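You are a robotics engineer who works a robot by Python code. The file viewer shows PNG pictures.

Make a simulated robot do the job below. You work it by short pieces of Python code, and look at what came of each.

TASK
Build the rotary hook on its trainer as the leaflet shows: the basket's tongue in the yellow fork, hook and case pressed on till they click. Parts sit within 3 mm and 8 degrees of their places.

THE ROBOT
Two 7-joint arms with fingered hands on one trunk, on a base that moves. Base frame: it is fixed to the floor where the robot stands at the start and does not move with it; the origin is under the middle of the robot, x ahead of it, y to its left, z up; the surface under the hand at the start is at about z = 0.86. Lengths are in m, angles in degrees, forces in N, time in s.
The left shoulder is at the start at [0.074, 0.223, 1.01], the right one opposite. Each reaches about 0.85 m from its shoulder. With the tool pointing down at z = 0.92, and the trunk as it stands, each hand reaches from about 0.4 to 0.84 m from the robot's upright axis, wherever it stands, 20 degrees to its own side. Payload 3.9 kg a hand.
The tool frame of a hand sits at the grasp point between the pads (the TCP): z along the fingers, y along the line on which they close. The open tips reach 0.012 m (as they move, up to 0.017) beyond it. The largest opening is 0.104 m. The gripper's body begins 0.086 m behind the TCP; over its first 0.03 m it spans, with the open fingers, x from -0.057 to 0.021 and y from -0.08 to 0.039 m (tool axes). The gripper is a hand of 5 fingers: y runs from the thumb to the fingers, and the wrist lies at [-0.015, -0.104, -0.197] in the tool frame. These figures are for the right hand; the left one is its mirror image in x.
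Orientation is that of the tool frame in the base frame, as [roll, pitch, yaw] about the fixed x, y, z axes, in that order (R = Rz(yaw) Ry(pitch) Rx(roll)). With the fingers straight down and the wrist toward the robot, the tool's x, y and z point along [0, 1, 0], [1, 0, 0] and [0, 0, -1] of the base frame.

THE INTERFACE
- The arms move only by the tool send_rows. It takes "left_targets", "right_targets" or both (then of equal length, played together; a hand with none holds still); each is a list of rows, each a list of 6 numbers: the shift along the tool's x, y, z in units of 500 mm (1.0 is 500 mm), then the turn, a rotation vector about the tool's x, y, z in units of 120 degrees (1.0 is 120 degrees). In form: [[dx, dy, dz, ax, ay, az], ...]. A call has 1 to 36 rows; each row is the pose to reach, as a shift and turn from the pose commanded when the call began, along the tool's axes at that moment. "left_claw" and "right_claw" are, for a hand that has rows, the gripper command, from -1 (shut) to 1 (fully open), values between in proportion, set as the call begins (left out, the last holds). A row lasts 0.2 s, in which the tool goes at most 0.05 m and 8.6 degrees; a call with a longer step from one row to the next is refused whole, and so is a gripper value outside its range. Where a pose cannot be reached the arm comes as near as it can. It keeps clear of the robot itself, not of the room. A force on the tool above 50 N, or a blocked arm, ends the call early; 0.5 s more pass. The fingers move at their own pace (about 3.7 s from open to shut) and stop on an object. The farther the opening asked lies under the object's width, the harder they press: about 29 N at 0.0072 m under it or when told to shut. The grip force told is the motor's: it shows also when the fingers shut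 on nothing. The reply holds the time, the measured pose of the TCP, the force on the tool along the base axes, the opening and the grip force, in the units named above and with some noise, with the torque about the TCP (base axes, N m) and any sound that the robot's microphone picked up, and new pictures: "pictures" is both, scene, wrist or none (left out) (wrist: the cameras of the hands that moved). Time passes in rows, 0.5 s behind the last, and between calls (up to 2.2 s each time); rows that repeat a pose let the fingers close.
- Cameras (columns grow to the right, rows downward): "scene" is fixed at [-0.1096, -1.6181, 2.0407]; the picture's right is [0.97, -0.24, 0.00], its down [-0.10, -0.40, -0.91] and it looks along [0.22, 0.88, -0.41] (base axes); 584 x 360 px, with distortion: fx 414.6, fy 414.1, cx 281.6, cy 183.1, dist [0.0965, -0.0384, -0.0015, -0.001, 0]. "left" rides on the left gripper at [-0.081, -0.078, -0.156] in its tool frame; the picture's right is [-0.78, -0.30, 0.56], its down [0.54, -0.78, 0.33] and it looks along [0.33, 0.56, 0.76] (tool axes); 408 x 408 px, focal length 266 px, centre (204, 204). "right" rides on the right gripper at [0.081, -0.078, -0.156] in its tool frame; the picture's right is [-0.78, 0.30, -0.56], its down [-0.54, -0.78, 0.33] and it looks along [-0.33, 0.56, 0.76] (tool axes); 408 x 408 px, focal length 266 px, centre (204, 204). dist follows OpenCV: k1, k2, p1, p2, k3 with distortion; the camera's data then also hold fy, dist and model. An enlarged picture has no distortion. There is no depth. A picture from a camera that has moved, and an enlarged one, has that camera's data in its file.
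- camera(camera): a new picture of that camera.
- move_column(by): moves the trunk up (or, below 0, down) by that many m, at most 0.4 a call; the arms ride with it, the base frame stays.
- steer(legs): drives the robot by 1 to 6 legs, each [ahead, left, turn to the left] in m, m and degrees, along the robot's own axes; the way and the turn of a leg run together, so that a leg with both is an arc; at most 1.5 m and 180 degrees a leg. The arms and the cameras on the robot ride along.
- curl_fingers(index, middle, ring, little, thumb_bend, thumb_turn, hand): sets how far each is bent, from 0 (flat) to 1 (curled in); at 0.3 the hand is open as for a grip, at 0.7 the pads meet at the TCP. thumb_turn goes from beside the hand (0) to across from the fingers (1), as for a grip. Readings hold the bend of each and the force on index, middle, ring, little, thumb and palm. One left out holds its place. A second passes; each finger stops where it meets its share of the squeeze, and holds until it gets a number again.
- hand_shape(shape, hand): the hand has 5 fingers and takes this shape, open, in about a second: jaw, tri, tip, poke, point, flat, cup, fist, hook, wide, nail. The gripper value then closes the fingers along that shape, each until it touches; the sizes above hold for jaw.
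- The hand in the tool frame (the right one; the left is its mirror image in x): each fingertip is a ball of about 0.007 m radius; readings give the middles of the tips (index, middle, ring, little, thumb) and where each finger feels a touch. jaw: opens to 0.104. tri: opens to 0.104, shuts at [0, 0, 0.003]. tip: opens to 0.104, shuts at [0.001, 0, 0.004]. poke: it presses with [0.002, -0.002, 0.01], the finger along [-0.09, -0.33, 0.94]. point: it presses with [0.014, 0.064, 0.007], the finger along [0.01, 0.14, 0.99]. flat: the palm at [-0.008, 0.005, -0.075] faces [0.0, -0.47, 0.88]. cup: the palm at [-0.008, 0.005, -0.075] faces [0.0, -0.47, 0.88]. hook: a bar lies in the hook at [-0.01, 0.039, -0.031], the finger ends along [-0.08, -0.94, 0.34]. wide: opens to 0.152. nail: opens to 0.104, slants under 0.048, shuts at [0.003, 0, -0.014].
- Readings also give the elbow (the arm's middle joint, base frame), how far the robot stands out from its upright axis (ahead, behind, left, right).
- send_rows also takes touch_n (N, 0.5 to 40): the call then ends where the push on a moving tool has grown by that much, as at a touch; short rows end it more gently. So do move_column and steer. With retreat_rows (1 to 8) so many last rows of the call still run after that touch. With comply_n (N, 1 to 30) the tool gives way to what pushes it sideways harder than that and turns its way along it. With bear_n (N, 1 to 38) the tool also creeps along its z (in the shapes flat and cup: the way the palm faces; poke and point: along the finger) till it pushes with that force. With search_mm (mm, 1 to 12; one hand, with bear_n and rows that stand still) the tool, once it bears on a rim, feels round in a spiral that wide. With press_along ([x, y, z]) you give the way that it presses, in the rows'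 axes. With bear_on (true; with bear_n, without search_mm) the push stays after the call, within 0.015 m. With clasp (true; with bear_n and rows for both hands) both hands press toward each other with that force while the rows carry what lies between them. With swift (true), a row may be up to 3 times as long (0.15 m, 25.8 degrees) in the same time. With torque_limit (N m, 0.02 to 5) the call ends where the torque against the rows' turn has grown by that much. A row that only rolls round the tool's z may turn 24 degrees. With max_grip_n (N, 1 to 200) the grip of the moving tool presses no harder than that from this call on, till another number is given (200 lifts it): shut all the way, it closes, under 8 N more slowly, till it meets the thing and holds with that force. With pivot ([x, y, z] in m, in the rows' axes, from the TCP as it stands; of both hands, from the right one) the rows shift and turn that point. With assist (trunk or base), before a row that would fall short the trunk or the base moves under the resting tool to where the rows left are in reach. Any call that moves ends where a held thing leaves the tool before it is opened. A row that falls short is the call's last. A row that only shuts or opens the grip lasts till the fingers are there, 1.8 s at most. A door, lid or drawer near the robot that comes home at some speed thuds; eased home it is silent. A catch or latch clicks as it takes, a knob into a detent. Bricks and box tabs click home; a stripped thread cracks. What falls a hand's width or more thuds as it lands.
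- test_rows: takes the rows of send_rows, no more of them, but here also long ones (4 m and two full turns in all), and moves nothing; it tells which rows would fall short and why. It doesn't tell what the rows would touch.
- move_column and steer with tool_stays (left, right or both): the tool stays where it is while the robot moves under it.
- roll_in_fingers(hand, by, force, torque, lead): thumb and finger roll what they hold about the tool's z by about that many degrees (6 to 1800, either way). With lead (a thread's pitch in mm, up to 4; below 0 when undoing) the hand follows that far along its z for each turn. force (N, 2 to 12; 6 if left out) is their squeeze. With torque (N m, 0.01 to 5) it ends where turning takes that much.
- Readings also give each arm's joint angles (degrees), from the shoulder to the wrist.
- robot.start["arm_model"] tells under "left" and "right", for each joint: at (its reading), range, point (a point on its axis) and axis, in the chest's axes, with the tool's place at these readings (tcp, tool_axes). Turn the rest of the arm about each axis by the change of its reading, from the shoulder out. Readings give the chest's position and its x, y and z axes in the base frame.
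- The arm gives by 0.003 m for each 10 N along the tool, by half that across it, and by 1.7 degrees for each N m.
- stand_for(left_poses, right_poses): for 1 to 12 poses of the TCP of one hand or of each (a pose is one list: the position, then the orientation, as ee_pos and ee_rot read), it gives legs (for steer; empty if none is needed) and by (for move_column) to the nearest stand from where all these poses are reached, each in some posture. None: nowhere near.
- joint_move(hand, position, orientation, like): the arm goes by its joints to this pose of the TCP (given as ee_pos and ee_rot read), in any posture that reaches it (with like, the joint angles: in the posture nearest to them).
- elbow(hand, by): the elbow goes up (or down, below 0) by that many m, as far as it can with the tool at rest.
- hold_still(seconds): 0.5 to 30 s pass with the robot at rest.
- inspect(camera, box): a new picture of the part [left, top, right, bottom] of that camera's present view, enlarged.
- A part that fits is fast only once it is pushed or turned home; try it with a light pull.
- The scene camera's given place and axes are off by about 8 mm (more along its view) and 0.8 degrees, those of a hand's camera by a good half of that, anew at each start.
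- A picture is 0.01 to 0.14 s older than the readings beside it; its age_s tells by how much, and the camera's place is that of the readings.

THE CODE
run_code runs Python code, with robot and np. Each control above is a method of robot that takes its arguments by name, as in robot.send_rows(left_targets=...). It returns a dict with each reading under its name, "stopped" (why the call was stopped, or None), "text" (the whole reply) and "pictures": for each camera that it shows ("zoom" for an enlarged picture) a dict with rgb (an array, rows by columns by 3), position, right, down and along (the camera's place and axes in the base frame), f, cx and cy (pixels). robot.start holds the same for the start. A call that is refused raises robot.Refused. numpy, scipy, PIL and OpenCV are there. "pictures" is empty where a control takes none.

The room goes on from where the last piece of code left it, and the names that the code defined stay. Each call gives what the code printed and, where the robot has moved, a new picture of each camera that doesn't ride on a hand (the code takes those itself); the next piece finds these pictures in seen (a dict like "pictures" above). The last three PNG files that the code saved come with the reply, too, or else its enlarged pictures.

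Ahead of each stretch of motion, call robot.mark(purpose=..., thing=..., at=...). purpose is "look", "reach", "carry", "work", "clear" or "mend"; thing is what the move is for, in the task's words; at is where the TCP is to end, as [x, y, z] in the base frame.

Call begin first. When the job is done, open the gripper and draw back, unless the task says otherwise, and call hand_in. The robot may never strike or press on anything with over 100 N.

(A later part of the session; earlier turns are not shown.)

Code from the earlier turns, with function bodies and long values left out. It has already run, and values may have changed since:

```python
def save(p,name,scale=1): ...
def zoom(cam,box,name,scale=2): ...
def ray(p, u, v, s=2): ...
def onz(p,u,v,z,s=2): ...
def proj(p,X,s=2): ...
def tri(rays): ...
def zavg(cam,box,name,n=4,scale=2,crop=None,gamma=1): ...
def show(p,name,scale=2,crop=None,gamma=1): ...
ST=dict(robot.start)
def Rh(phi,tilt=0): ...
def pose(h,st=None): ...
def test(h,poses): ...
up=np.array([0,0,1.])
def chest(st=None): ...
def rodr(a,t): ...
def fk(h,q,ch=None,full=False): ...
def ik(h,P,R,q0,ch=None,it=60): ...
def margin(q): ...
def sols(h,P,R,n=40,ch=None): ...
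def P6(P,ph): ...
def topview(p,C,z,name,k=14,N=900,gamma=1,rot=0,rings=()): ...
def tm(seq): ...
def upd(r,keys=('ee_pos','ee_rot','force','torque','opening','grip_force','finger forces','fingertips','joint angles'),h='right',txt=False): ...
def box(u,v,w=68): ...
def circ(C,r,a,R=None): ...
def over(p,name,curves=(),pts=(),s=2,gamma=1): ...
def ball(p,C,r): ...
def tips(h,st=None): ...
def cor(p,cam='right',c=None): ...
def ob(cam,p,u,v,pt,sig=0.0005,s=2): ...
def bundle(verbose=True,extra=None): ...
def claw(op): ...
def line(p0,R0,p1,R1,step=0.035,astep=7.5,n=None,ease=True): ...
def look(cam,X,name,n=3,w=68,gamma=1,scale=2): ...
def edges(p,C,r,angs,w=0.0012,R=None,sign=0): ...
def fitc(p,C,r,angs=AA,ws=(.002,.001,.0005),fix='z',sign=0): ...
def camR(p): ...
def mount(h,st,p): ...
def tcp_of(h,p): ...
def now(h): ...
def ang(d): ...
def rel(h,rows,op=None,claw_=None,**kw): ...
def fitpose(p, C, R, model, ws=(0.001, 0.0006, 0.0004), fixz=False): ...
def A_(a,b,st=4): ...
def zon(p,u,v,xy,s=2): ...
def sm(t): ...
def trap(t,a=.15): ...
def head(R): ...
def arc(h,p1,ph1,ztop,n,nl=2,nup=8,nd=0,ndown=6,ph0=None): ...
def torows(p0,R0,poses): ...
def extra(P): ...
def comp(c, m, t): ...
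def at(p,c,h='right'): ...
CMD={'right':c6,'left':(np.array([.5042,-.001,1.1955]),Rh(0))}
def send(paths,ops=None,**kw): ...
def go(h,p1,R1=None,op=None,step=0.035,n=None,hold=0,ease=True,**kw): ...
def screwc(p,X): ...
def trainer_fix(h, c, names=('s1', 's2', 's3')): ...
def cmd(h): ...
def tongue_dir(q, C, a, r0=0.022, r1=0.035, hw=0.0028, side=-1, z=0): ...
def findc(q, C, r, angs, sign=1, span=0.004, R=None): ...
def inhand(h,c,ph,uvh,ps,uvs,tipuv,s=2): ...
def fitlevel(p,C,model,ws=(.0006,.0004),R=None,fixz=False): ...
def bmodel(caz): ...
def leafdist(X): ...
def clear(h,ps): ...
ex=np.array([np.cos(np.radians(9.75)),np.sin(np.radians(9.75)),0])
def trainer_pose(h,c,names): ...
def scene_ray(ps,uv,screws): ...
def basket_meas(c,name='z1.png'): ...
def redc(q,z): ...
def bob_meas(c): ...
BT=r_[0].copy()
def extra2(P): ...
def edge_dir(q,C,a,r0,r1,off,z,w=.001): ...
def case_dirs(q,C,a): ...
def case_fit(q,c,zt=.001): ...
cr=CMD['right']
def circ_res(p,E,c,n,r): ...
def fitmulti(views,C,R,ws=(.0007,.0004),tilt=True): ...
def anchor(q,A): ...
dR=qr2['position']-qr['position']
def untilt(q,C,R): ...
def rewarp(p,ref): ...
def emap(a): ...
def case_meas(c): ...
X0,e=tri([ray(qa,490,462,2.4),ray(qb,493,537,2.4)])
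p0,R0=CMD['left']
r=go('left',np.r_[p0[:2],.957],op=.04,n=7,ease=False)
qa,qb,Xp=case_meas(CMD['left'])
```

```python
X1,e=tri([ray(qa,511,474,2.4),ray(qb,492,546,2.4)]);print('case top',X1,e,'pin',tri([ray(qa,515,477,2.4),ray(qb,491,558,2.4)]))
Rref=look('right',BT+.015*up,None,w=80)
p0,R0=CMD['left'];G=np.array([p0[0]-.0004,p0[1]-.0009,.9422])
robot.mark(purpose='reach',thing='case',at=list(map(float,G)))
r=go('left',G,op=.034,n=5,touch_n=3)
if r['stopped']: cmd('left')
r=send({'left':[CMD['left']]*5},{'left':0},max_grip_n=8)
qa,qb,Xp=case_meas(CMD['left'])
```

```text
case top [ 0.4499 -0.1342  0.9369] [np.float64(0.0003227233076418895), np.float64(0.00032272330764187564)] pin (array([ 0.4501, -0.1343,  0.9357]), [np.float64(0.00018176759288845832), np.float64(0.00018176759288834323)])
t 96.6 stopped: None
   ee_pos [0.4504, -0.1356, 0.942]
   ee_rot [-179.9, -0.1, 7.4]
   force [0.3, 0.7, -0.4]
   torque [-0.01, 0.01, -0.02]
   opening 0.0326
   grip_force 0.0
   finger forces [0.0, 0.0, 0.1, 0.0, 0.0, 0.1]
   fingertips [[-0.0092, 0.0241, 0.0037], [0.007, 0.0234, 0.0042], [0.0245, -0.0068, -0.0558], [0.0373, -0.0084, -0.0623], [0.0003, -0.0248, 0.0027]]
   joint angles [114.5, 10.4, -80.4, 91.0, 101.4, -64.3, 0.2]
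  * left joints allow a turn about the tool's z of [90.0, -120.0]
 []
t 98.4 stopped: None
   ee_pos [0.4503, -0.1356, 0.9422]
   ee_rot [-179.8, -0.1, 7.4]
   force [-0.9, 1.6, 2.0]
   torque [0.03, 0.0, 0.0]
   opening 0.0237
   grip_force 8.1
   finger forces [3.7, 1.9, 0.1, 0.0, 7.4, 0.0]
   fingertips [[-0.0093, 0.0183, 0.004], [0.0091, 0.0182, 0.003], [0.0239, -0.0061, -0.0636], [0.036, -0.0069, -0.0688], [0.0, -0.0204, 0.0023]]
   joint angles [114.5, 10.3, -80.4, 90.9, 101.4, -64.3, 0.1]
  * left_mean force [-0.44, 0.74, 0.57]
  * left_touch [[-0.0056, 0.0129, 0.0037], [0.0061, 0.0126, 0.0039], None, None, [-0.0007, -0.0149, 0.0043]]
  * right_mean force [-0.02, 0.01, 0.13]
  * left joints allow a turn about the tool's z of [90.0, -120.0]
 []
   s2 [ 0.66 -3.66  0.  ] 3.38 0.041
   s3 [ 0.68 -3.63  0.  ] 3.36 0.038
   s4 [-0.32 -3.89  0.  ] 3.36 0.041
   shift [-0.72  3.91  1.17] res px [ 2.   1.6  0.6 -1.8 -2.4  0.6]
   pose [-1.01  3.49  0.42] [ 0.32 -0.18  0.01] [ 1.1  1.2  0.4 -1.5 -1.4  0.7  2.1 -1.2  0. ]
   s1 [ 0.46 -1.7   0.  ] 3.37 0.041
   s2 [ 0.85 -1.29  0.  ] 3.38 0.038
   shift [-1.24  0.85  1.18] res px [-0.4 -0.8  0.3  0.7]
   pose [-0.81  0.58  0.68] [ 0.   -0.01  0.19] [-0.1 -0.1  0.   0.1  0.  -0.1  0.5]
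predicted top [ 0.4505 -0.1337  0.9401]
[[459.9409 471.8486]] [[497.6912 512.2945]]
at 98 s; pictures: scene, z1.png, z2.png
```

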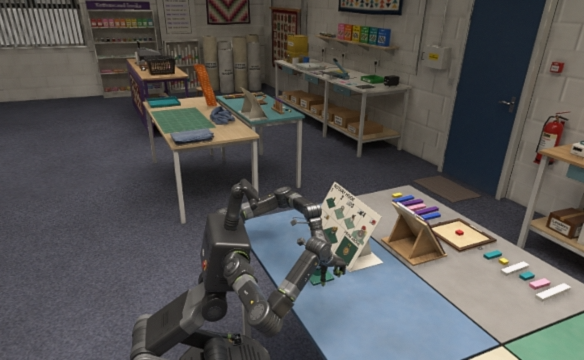

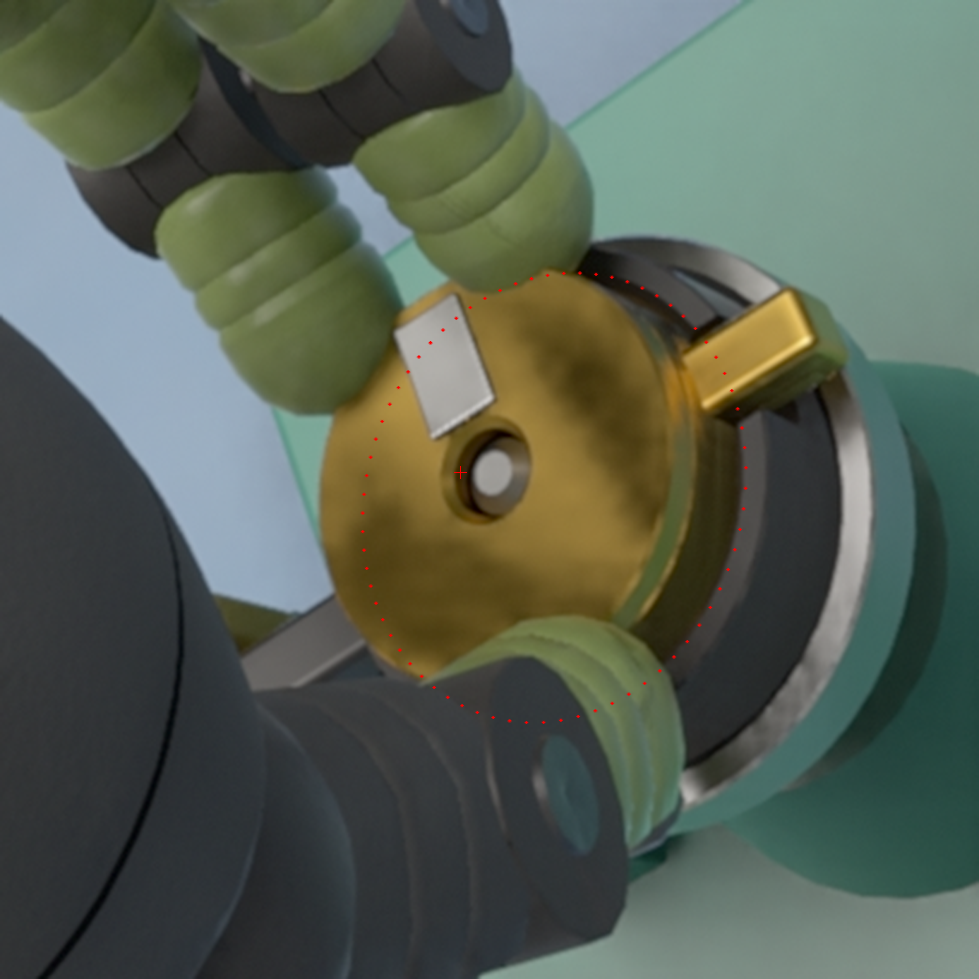

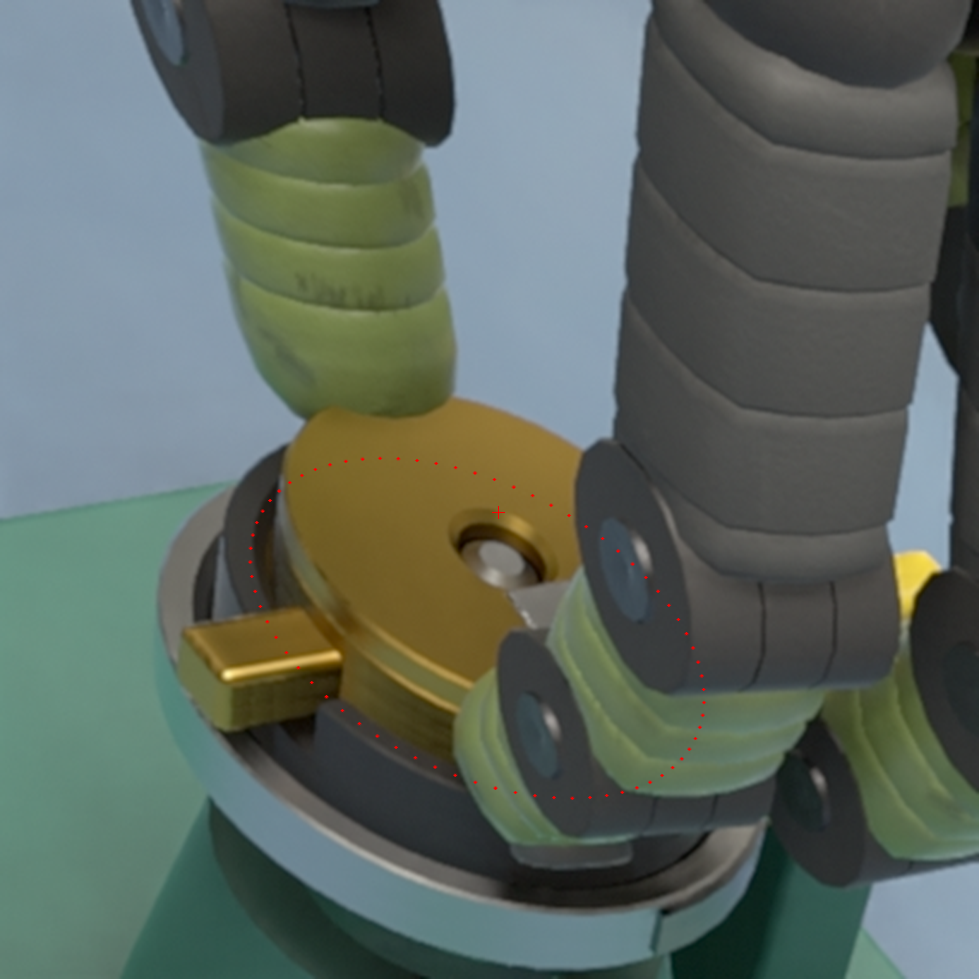

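```python
p0,R0=CMD['left'];Pgrip=p0.copy()
robot.mark(purpose='work',thing='case',at=list(map(float,p0+.003*up)))
r=send({'left':[(p0+z*up,R0) for z in(.001,.002,.003,.003,.003)]},touch_n=4)
if r['stopped']: cmd('left')
qa,qb,Xp=case_meas(CMD['left'])
```

```text
t 100.0 stopped: None
   ee_pos [0.4499, -0.1359, 0.9469]
   ee_rot [-179.9, -0.1, 7.4]
   force [0.6, 0.1, 2.3]
   torque [-0.02, 0.02, 0.01]
   opening 0.02
   grip_force 8.2
   finger forces [2.1, 1.9, 0.1, 0.1, 5.7, 0.0]
   fingertips [[-0.0083, 0.0137, 0.0027], [0.0092, 0.0162, 0.0029], [0.0249, -0.0053, -0.0642], [0.0369, -0.0056, -0.0694], [-0.0003, -0.015, 0.0016]]
   joint angles [114.8, 10.2, -80.0, 90.5, 101.8, -64.7, 0.0]
  * left_mean force [-0.45, 0.93, 2.89]
  * left_touch [[-0.0059, 0.0125, 0.0093], [0.0049, 0.0135, 0.0112], None, None, [0.0014, -0.015, 0.0101]]
  * right_mean force [0.16, 0.09, -0.07]
  * left joints allow a turn about the tool's z of [90.0, -110.0]
 []
   s2 [-0.03 -1.79  0.  ] 3.35 0.039
   s3 [ 0.22 -2.79  0.  ] 3.33 0.04
   s4 [-1.5  -3.19  0.  ] 3.34 0.042
   shift [-0.56  3.25  3.23] res px [ 1.6  1.5  0.6 -1.7 -2.   0.7]
   pose [-0.82  2.85  2.47] [ 0.28 -0.16  0.03] [ 1.   1.1  0.4 -1.4 -1.3  0.7  1.9 -1.1  0.1]
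   s1 [ 0.56 -1.47  0.  ] 3.37 0.037
   s2 [ 0.93 -1.07  0.  ] 3.38 0.039
   shift [-1.29  0.67  1.11] res px [-0.3 -0.8  0.3  0.7]
   pose [-0.88  0.41  0.6 ] [ 0.   -0.01  0.18] [-0.1 -0.1  0.   0.1  0.  -0.1  0.5]
predicted top [ 0.4507 -0.1343  0.9451]
[[420.8209 442.3286]] [[511.0165 466.8528]]
at 100 s; pictures: scene, z1.png, z2.png
```

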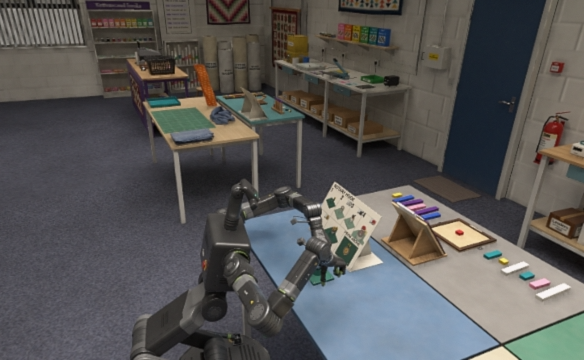

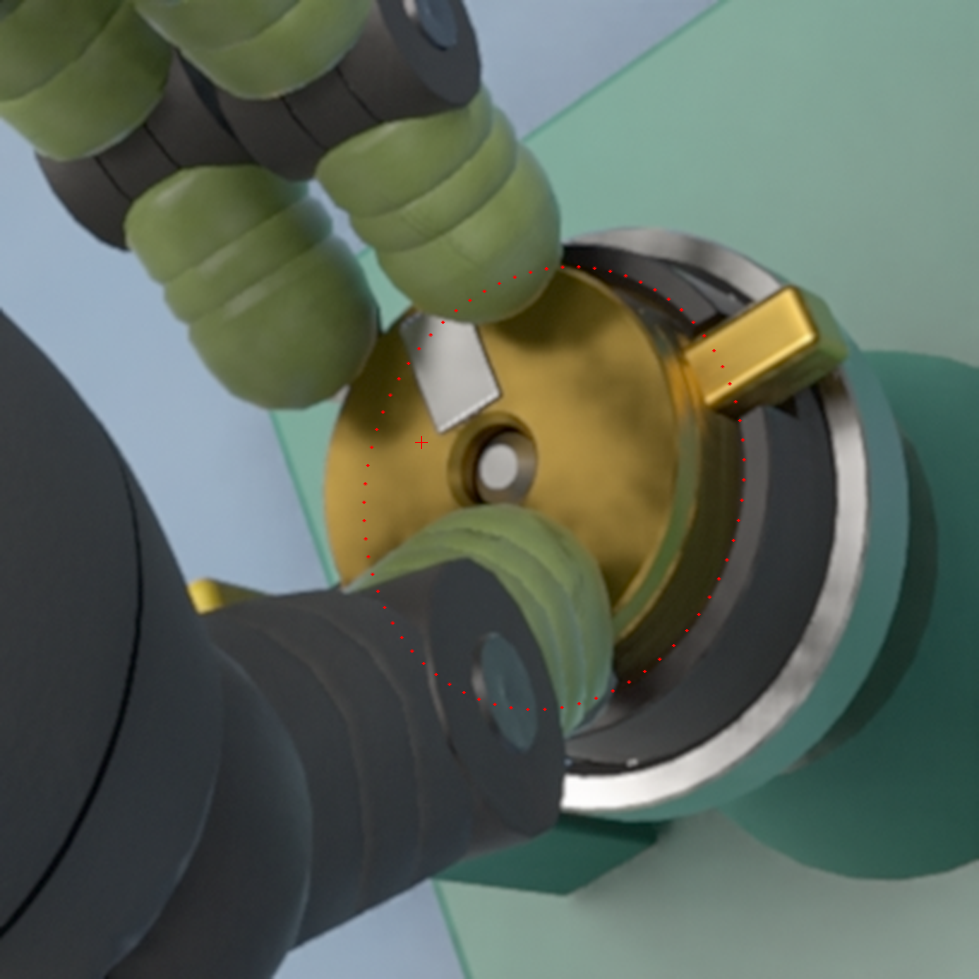

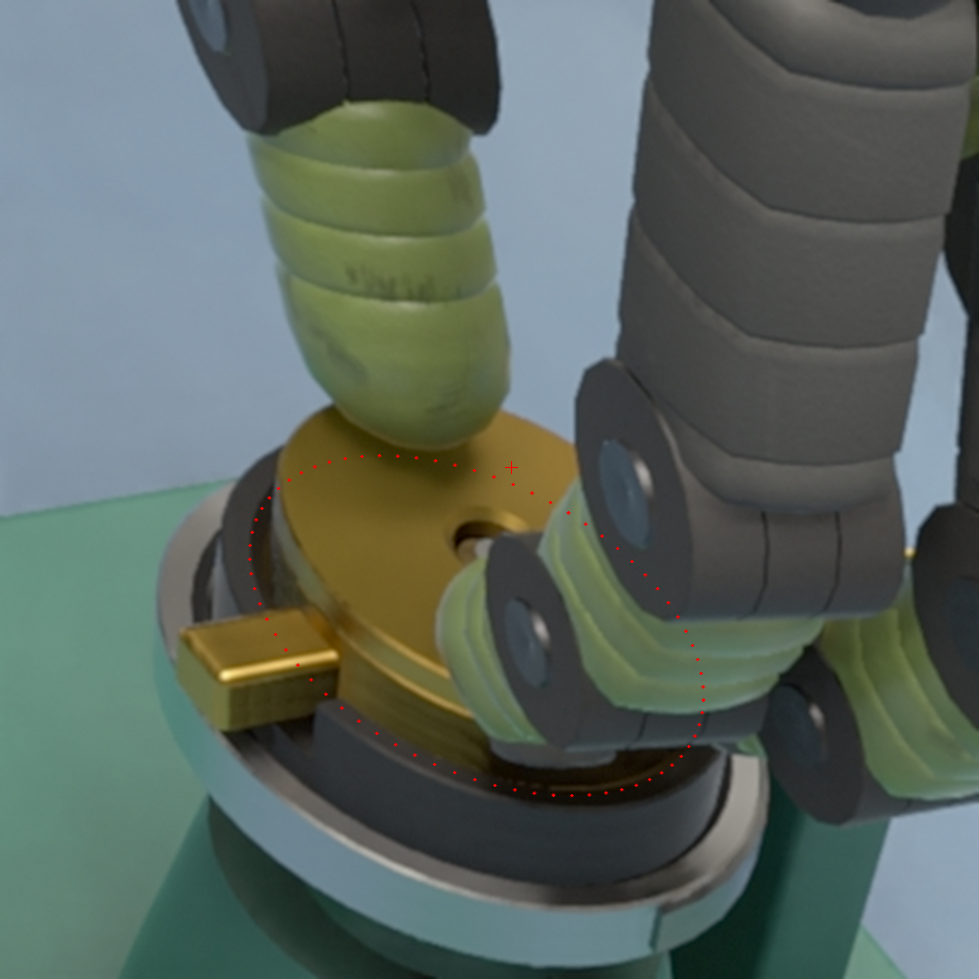

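```python
p0,R0=CMD['left']
ps=[(p0+.002*up,R0),(p0+.005*up,R0)]
CMDs=CMD['left'];CMD['left']=ps[-1];STs=dict(ST);ST['left_ee_pos']=list(ps[-1][0]);ST['left_ee_rot']=list(R0.as_euler('xyz',degrees=True))
ps+=arc('left',[.44,.04,1.06],-70,1.06,12,nl=1,nup=10);CMD['left']=CMDs
t=robot.test_rows(left_targets=torows(*CMD['left'],ps))['text'];print(t,clear('left',ps))
if t.startswith('every'):
    robot.mark(purpose='clear',thing='case',at=list(map(float,ps[-1][0])))
    r=send({'left':ps},{'left':.09})
```

```text
every row is in reach
left fingertips at the last pose, as now bent (base frame): [[0.437, 0.025, 1.057], [0.454, 0.028, 1.057], [0.462, 0.053, 1.124], [0.473, 0.058, 1.13], [0.435, 0.054, 1.058]] {'cam': np.float64(0.312), 'wrist': np.float64(0.25), 'knuck': np.float64(0.189), 'tcp': np.float64(0.166)}
t 103.2 stopped: None
   ee_pos [0.4423, 0.04, 1.0599]
   ee_rot [179.8, 0.0, 19.9]
   force [-0.2, -0.5, 0.2]
   torque [0.0, 0.01, -0.01]
   opening 0.0887
   grip_force 0.0
   finger forces [0.0, 0.0, 0.1, 0.1, 0.0, 0.0]
   fingertips [[-0.0087, 0.0525, 0.0045], [0.0092, 0.0518, 0.0034], [0.0261, -0.0071, -0.0552], [0.0364, -0.0069, -0.0618], [-0.0003, -0.0532, 0.003]]
   joint angles [124.7, 35.9, -71.3, 101.3, 113.2, -78.5, 4.0]
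  * left joints allow a turn about the tool's z of [90.0, -180.0]
 []
at 103 s; pictures: scene
```

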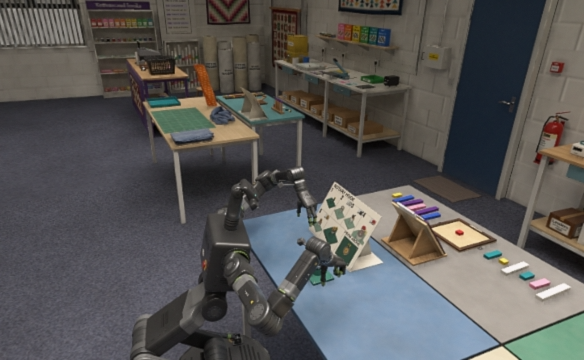

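```python
RF=look('right',BT+.008*ex-.005*up,'z1.png',w=90,scale=2.4,gamma=.7)
t2=trainer_pose('right',cr,('s1','s2'));b=cor(at(RF,t2));b['position']=b['position']+dR
topview(b,np.r_[BT[:2],0]+.006*ex,.9369,'z2.png',k=11,rot=9.75,gamma=.7,rings=())
p=robot.camera(camera='left')['pictures']['left'];save(p,'z3.png',2)
```

```text
s1 [ 0.34 -1.6   0.  ] 3.37 0.037
   s2 [ 0.75 -1.19  0.  ] 3.39 0.03
   shift [-1.15  0.72  1.24] res px [-0.4 -0.8  0.3  0.7]
   pose [-0.73  0.45  0.74] [ 0.   -0.01  0.19] [-0.1 -0.1  0.   0.1  0.  -0.1  0.5]
at 103 s; pictures: z1.png, z2.png, z3.png
```

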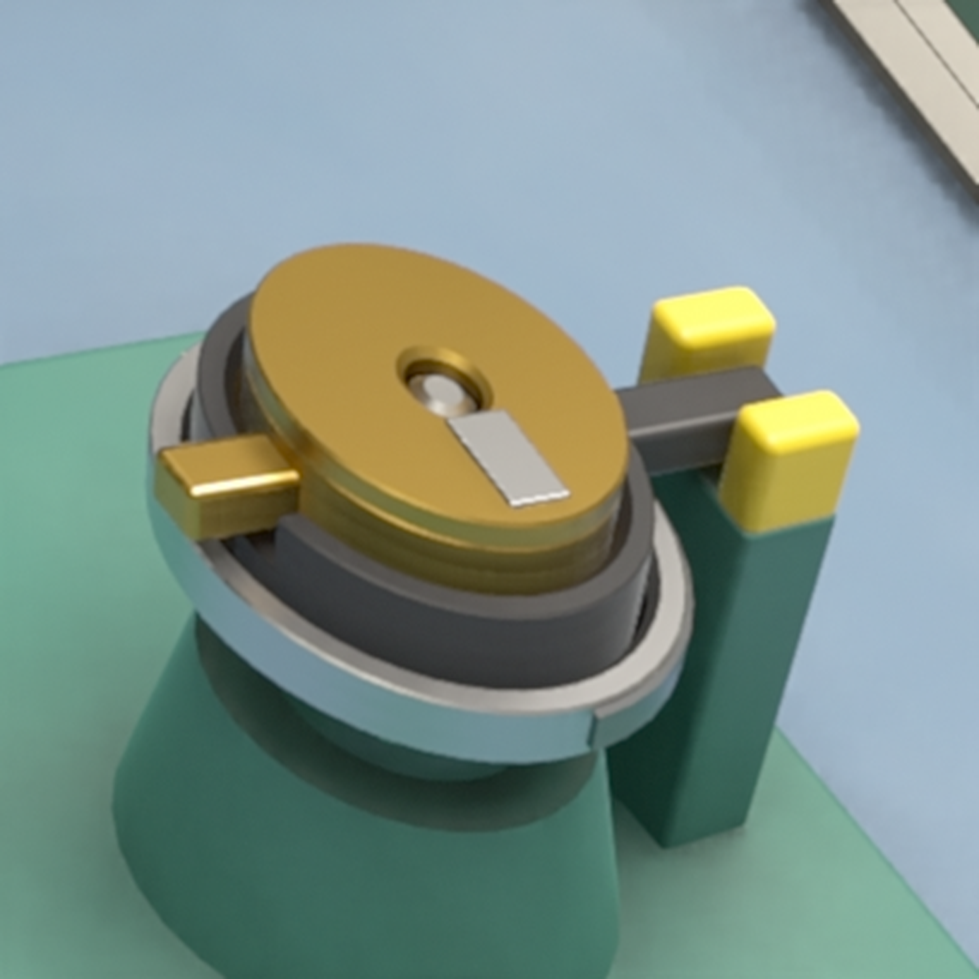

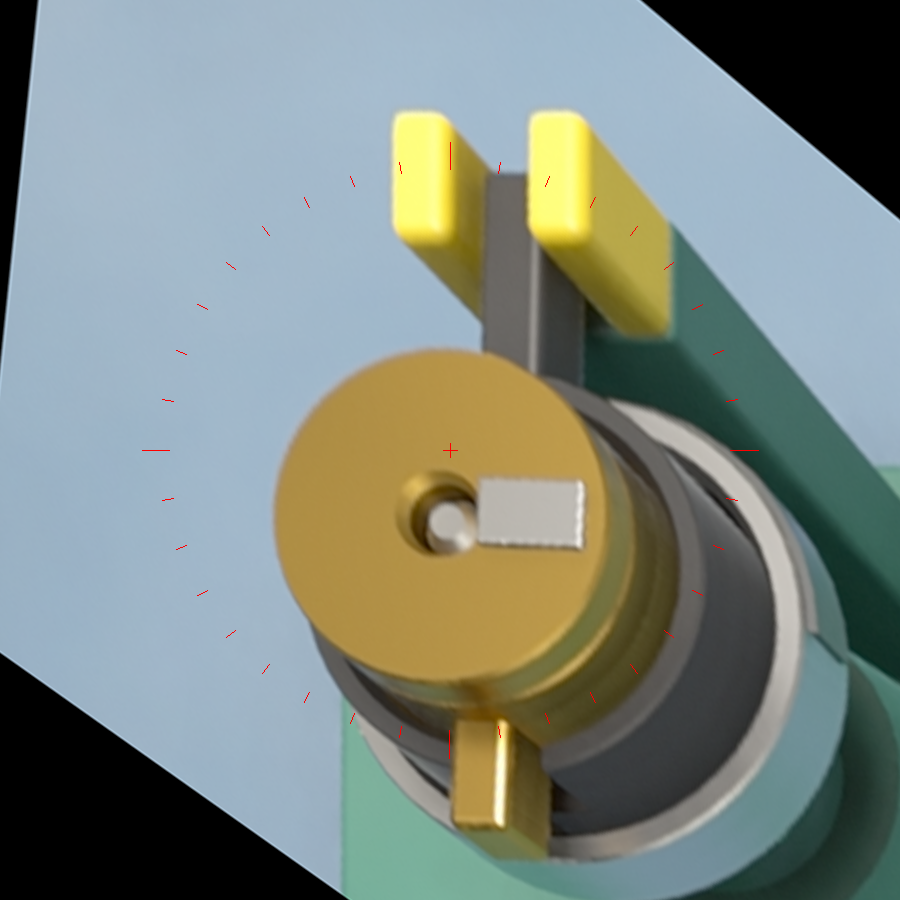

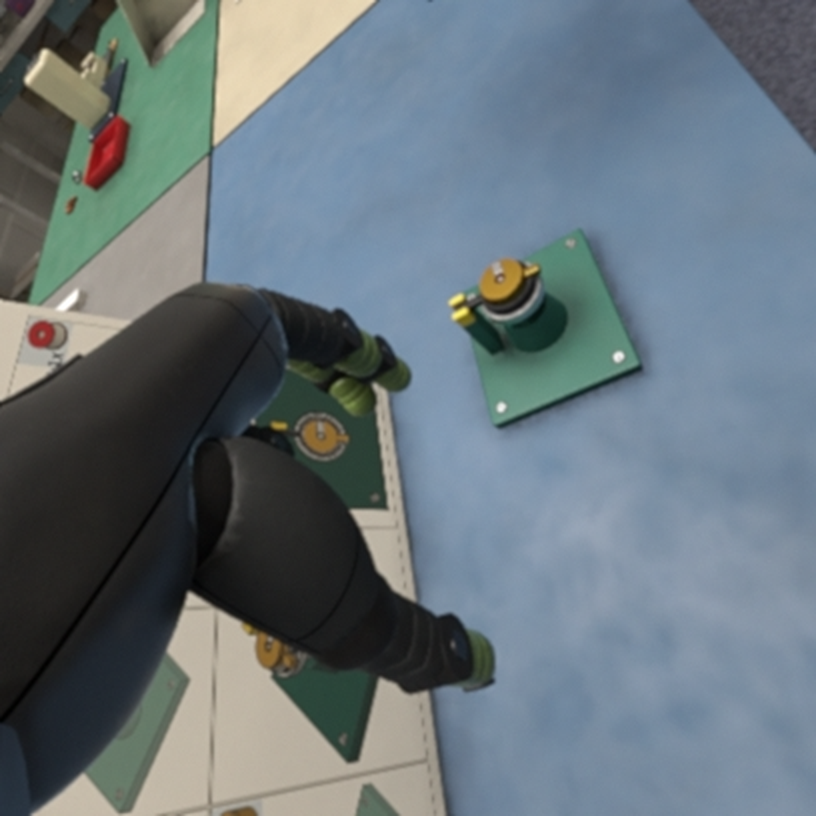

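Request:
hand_in()

```text
Handed in.
```

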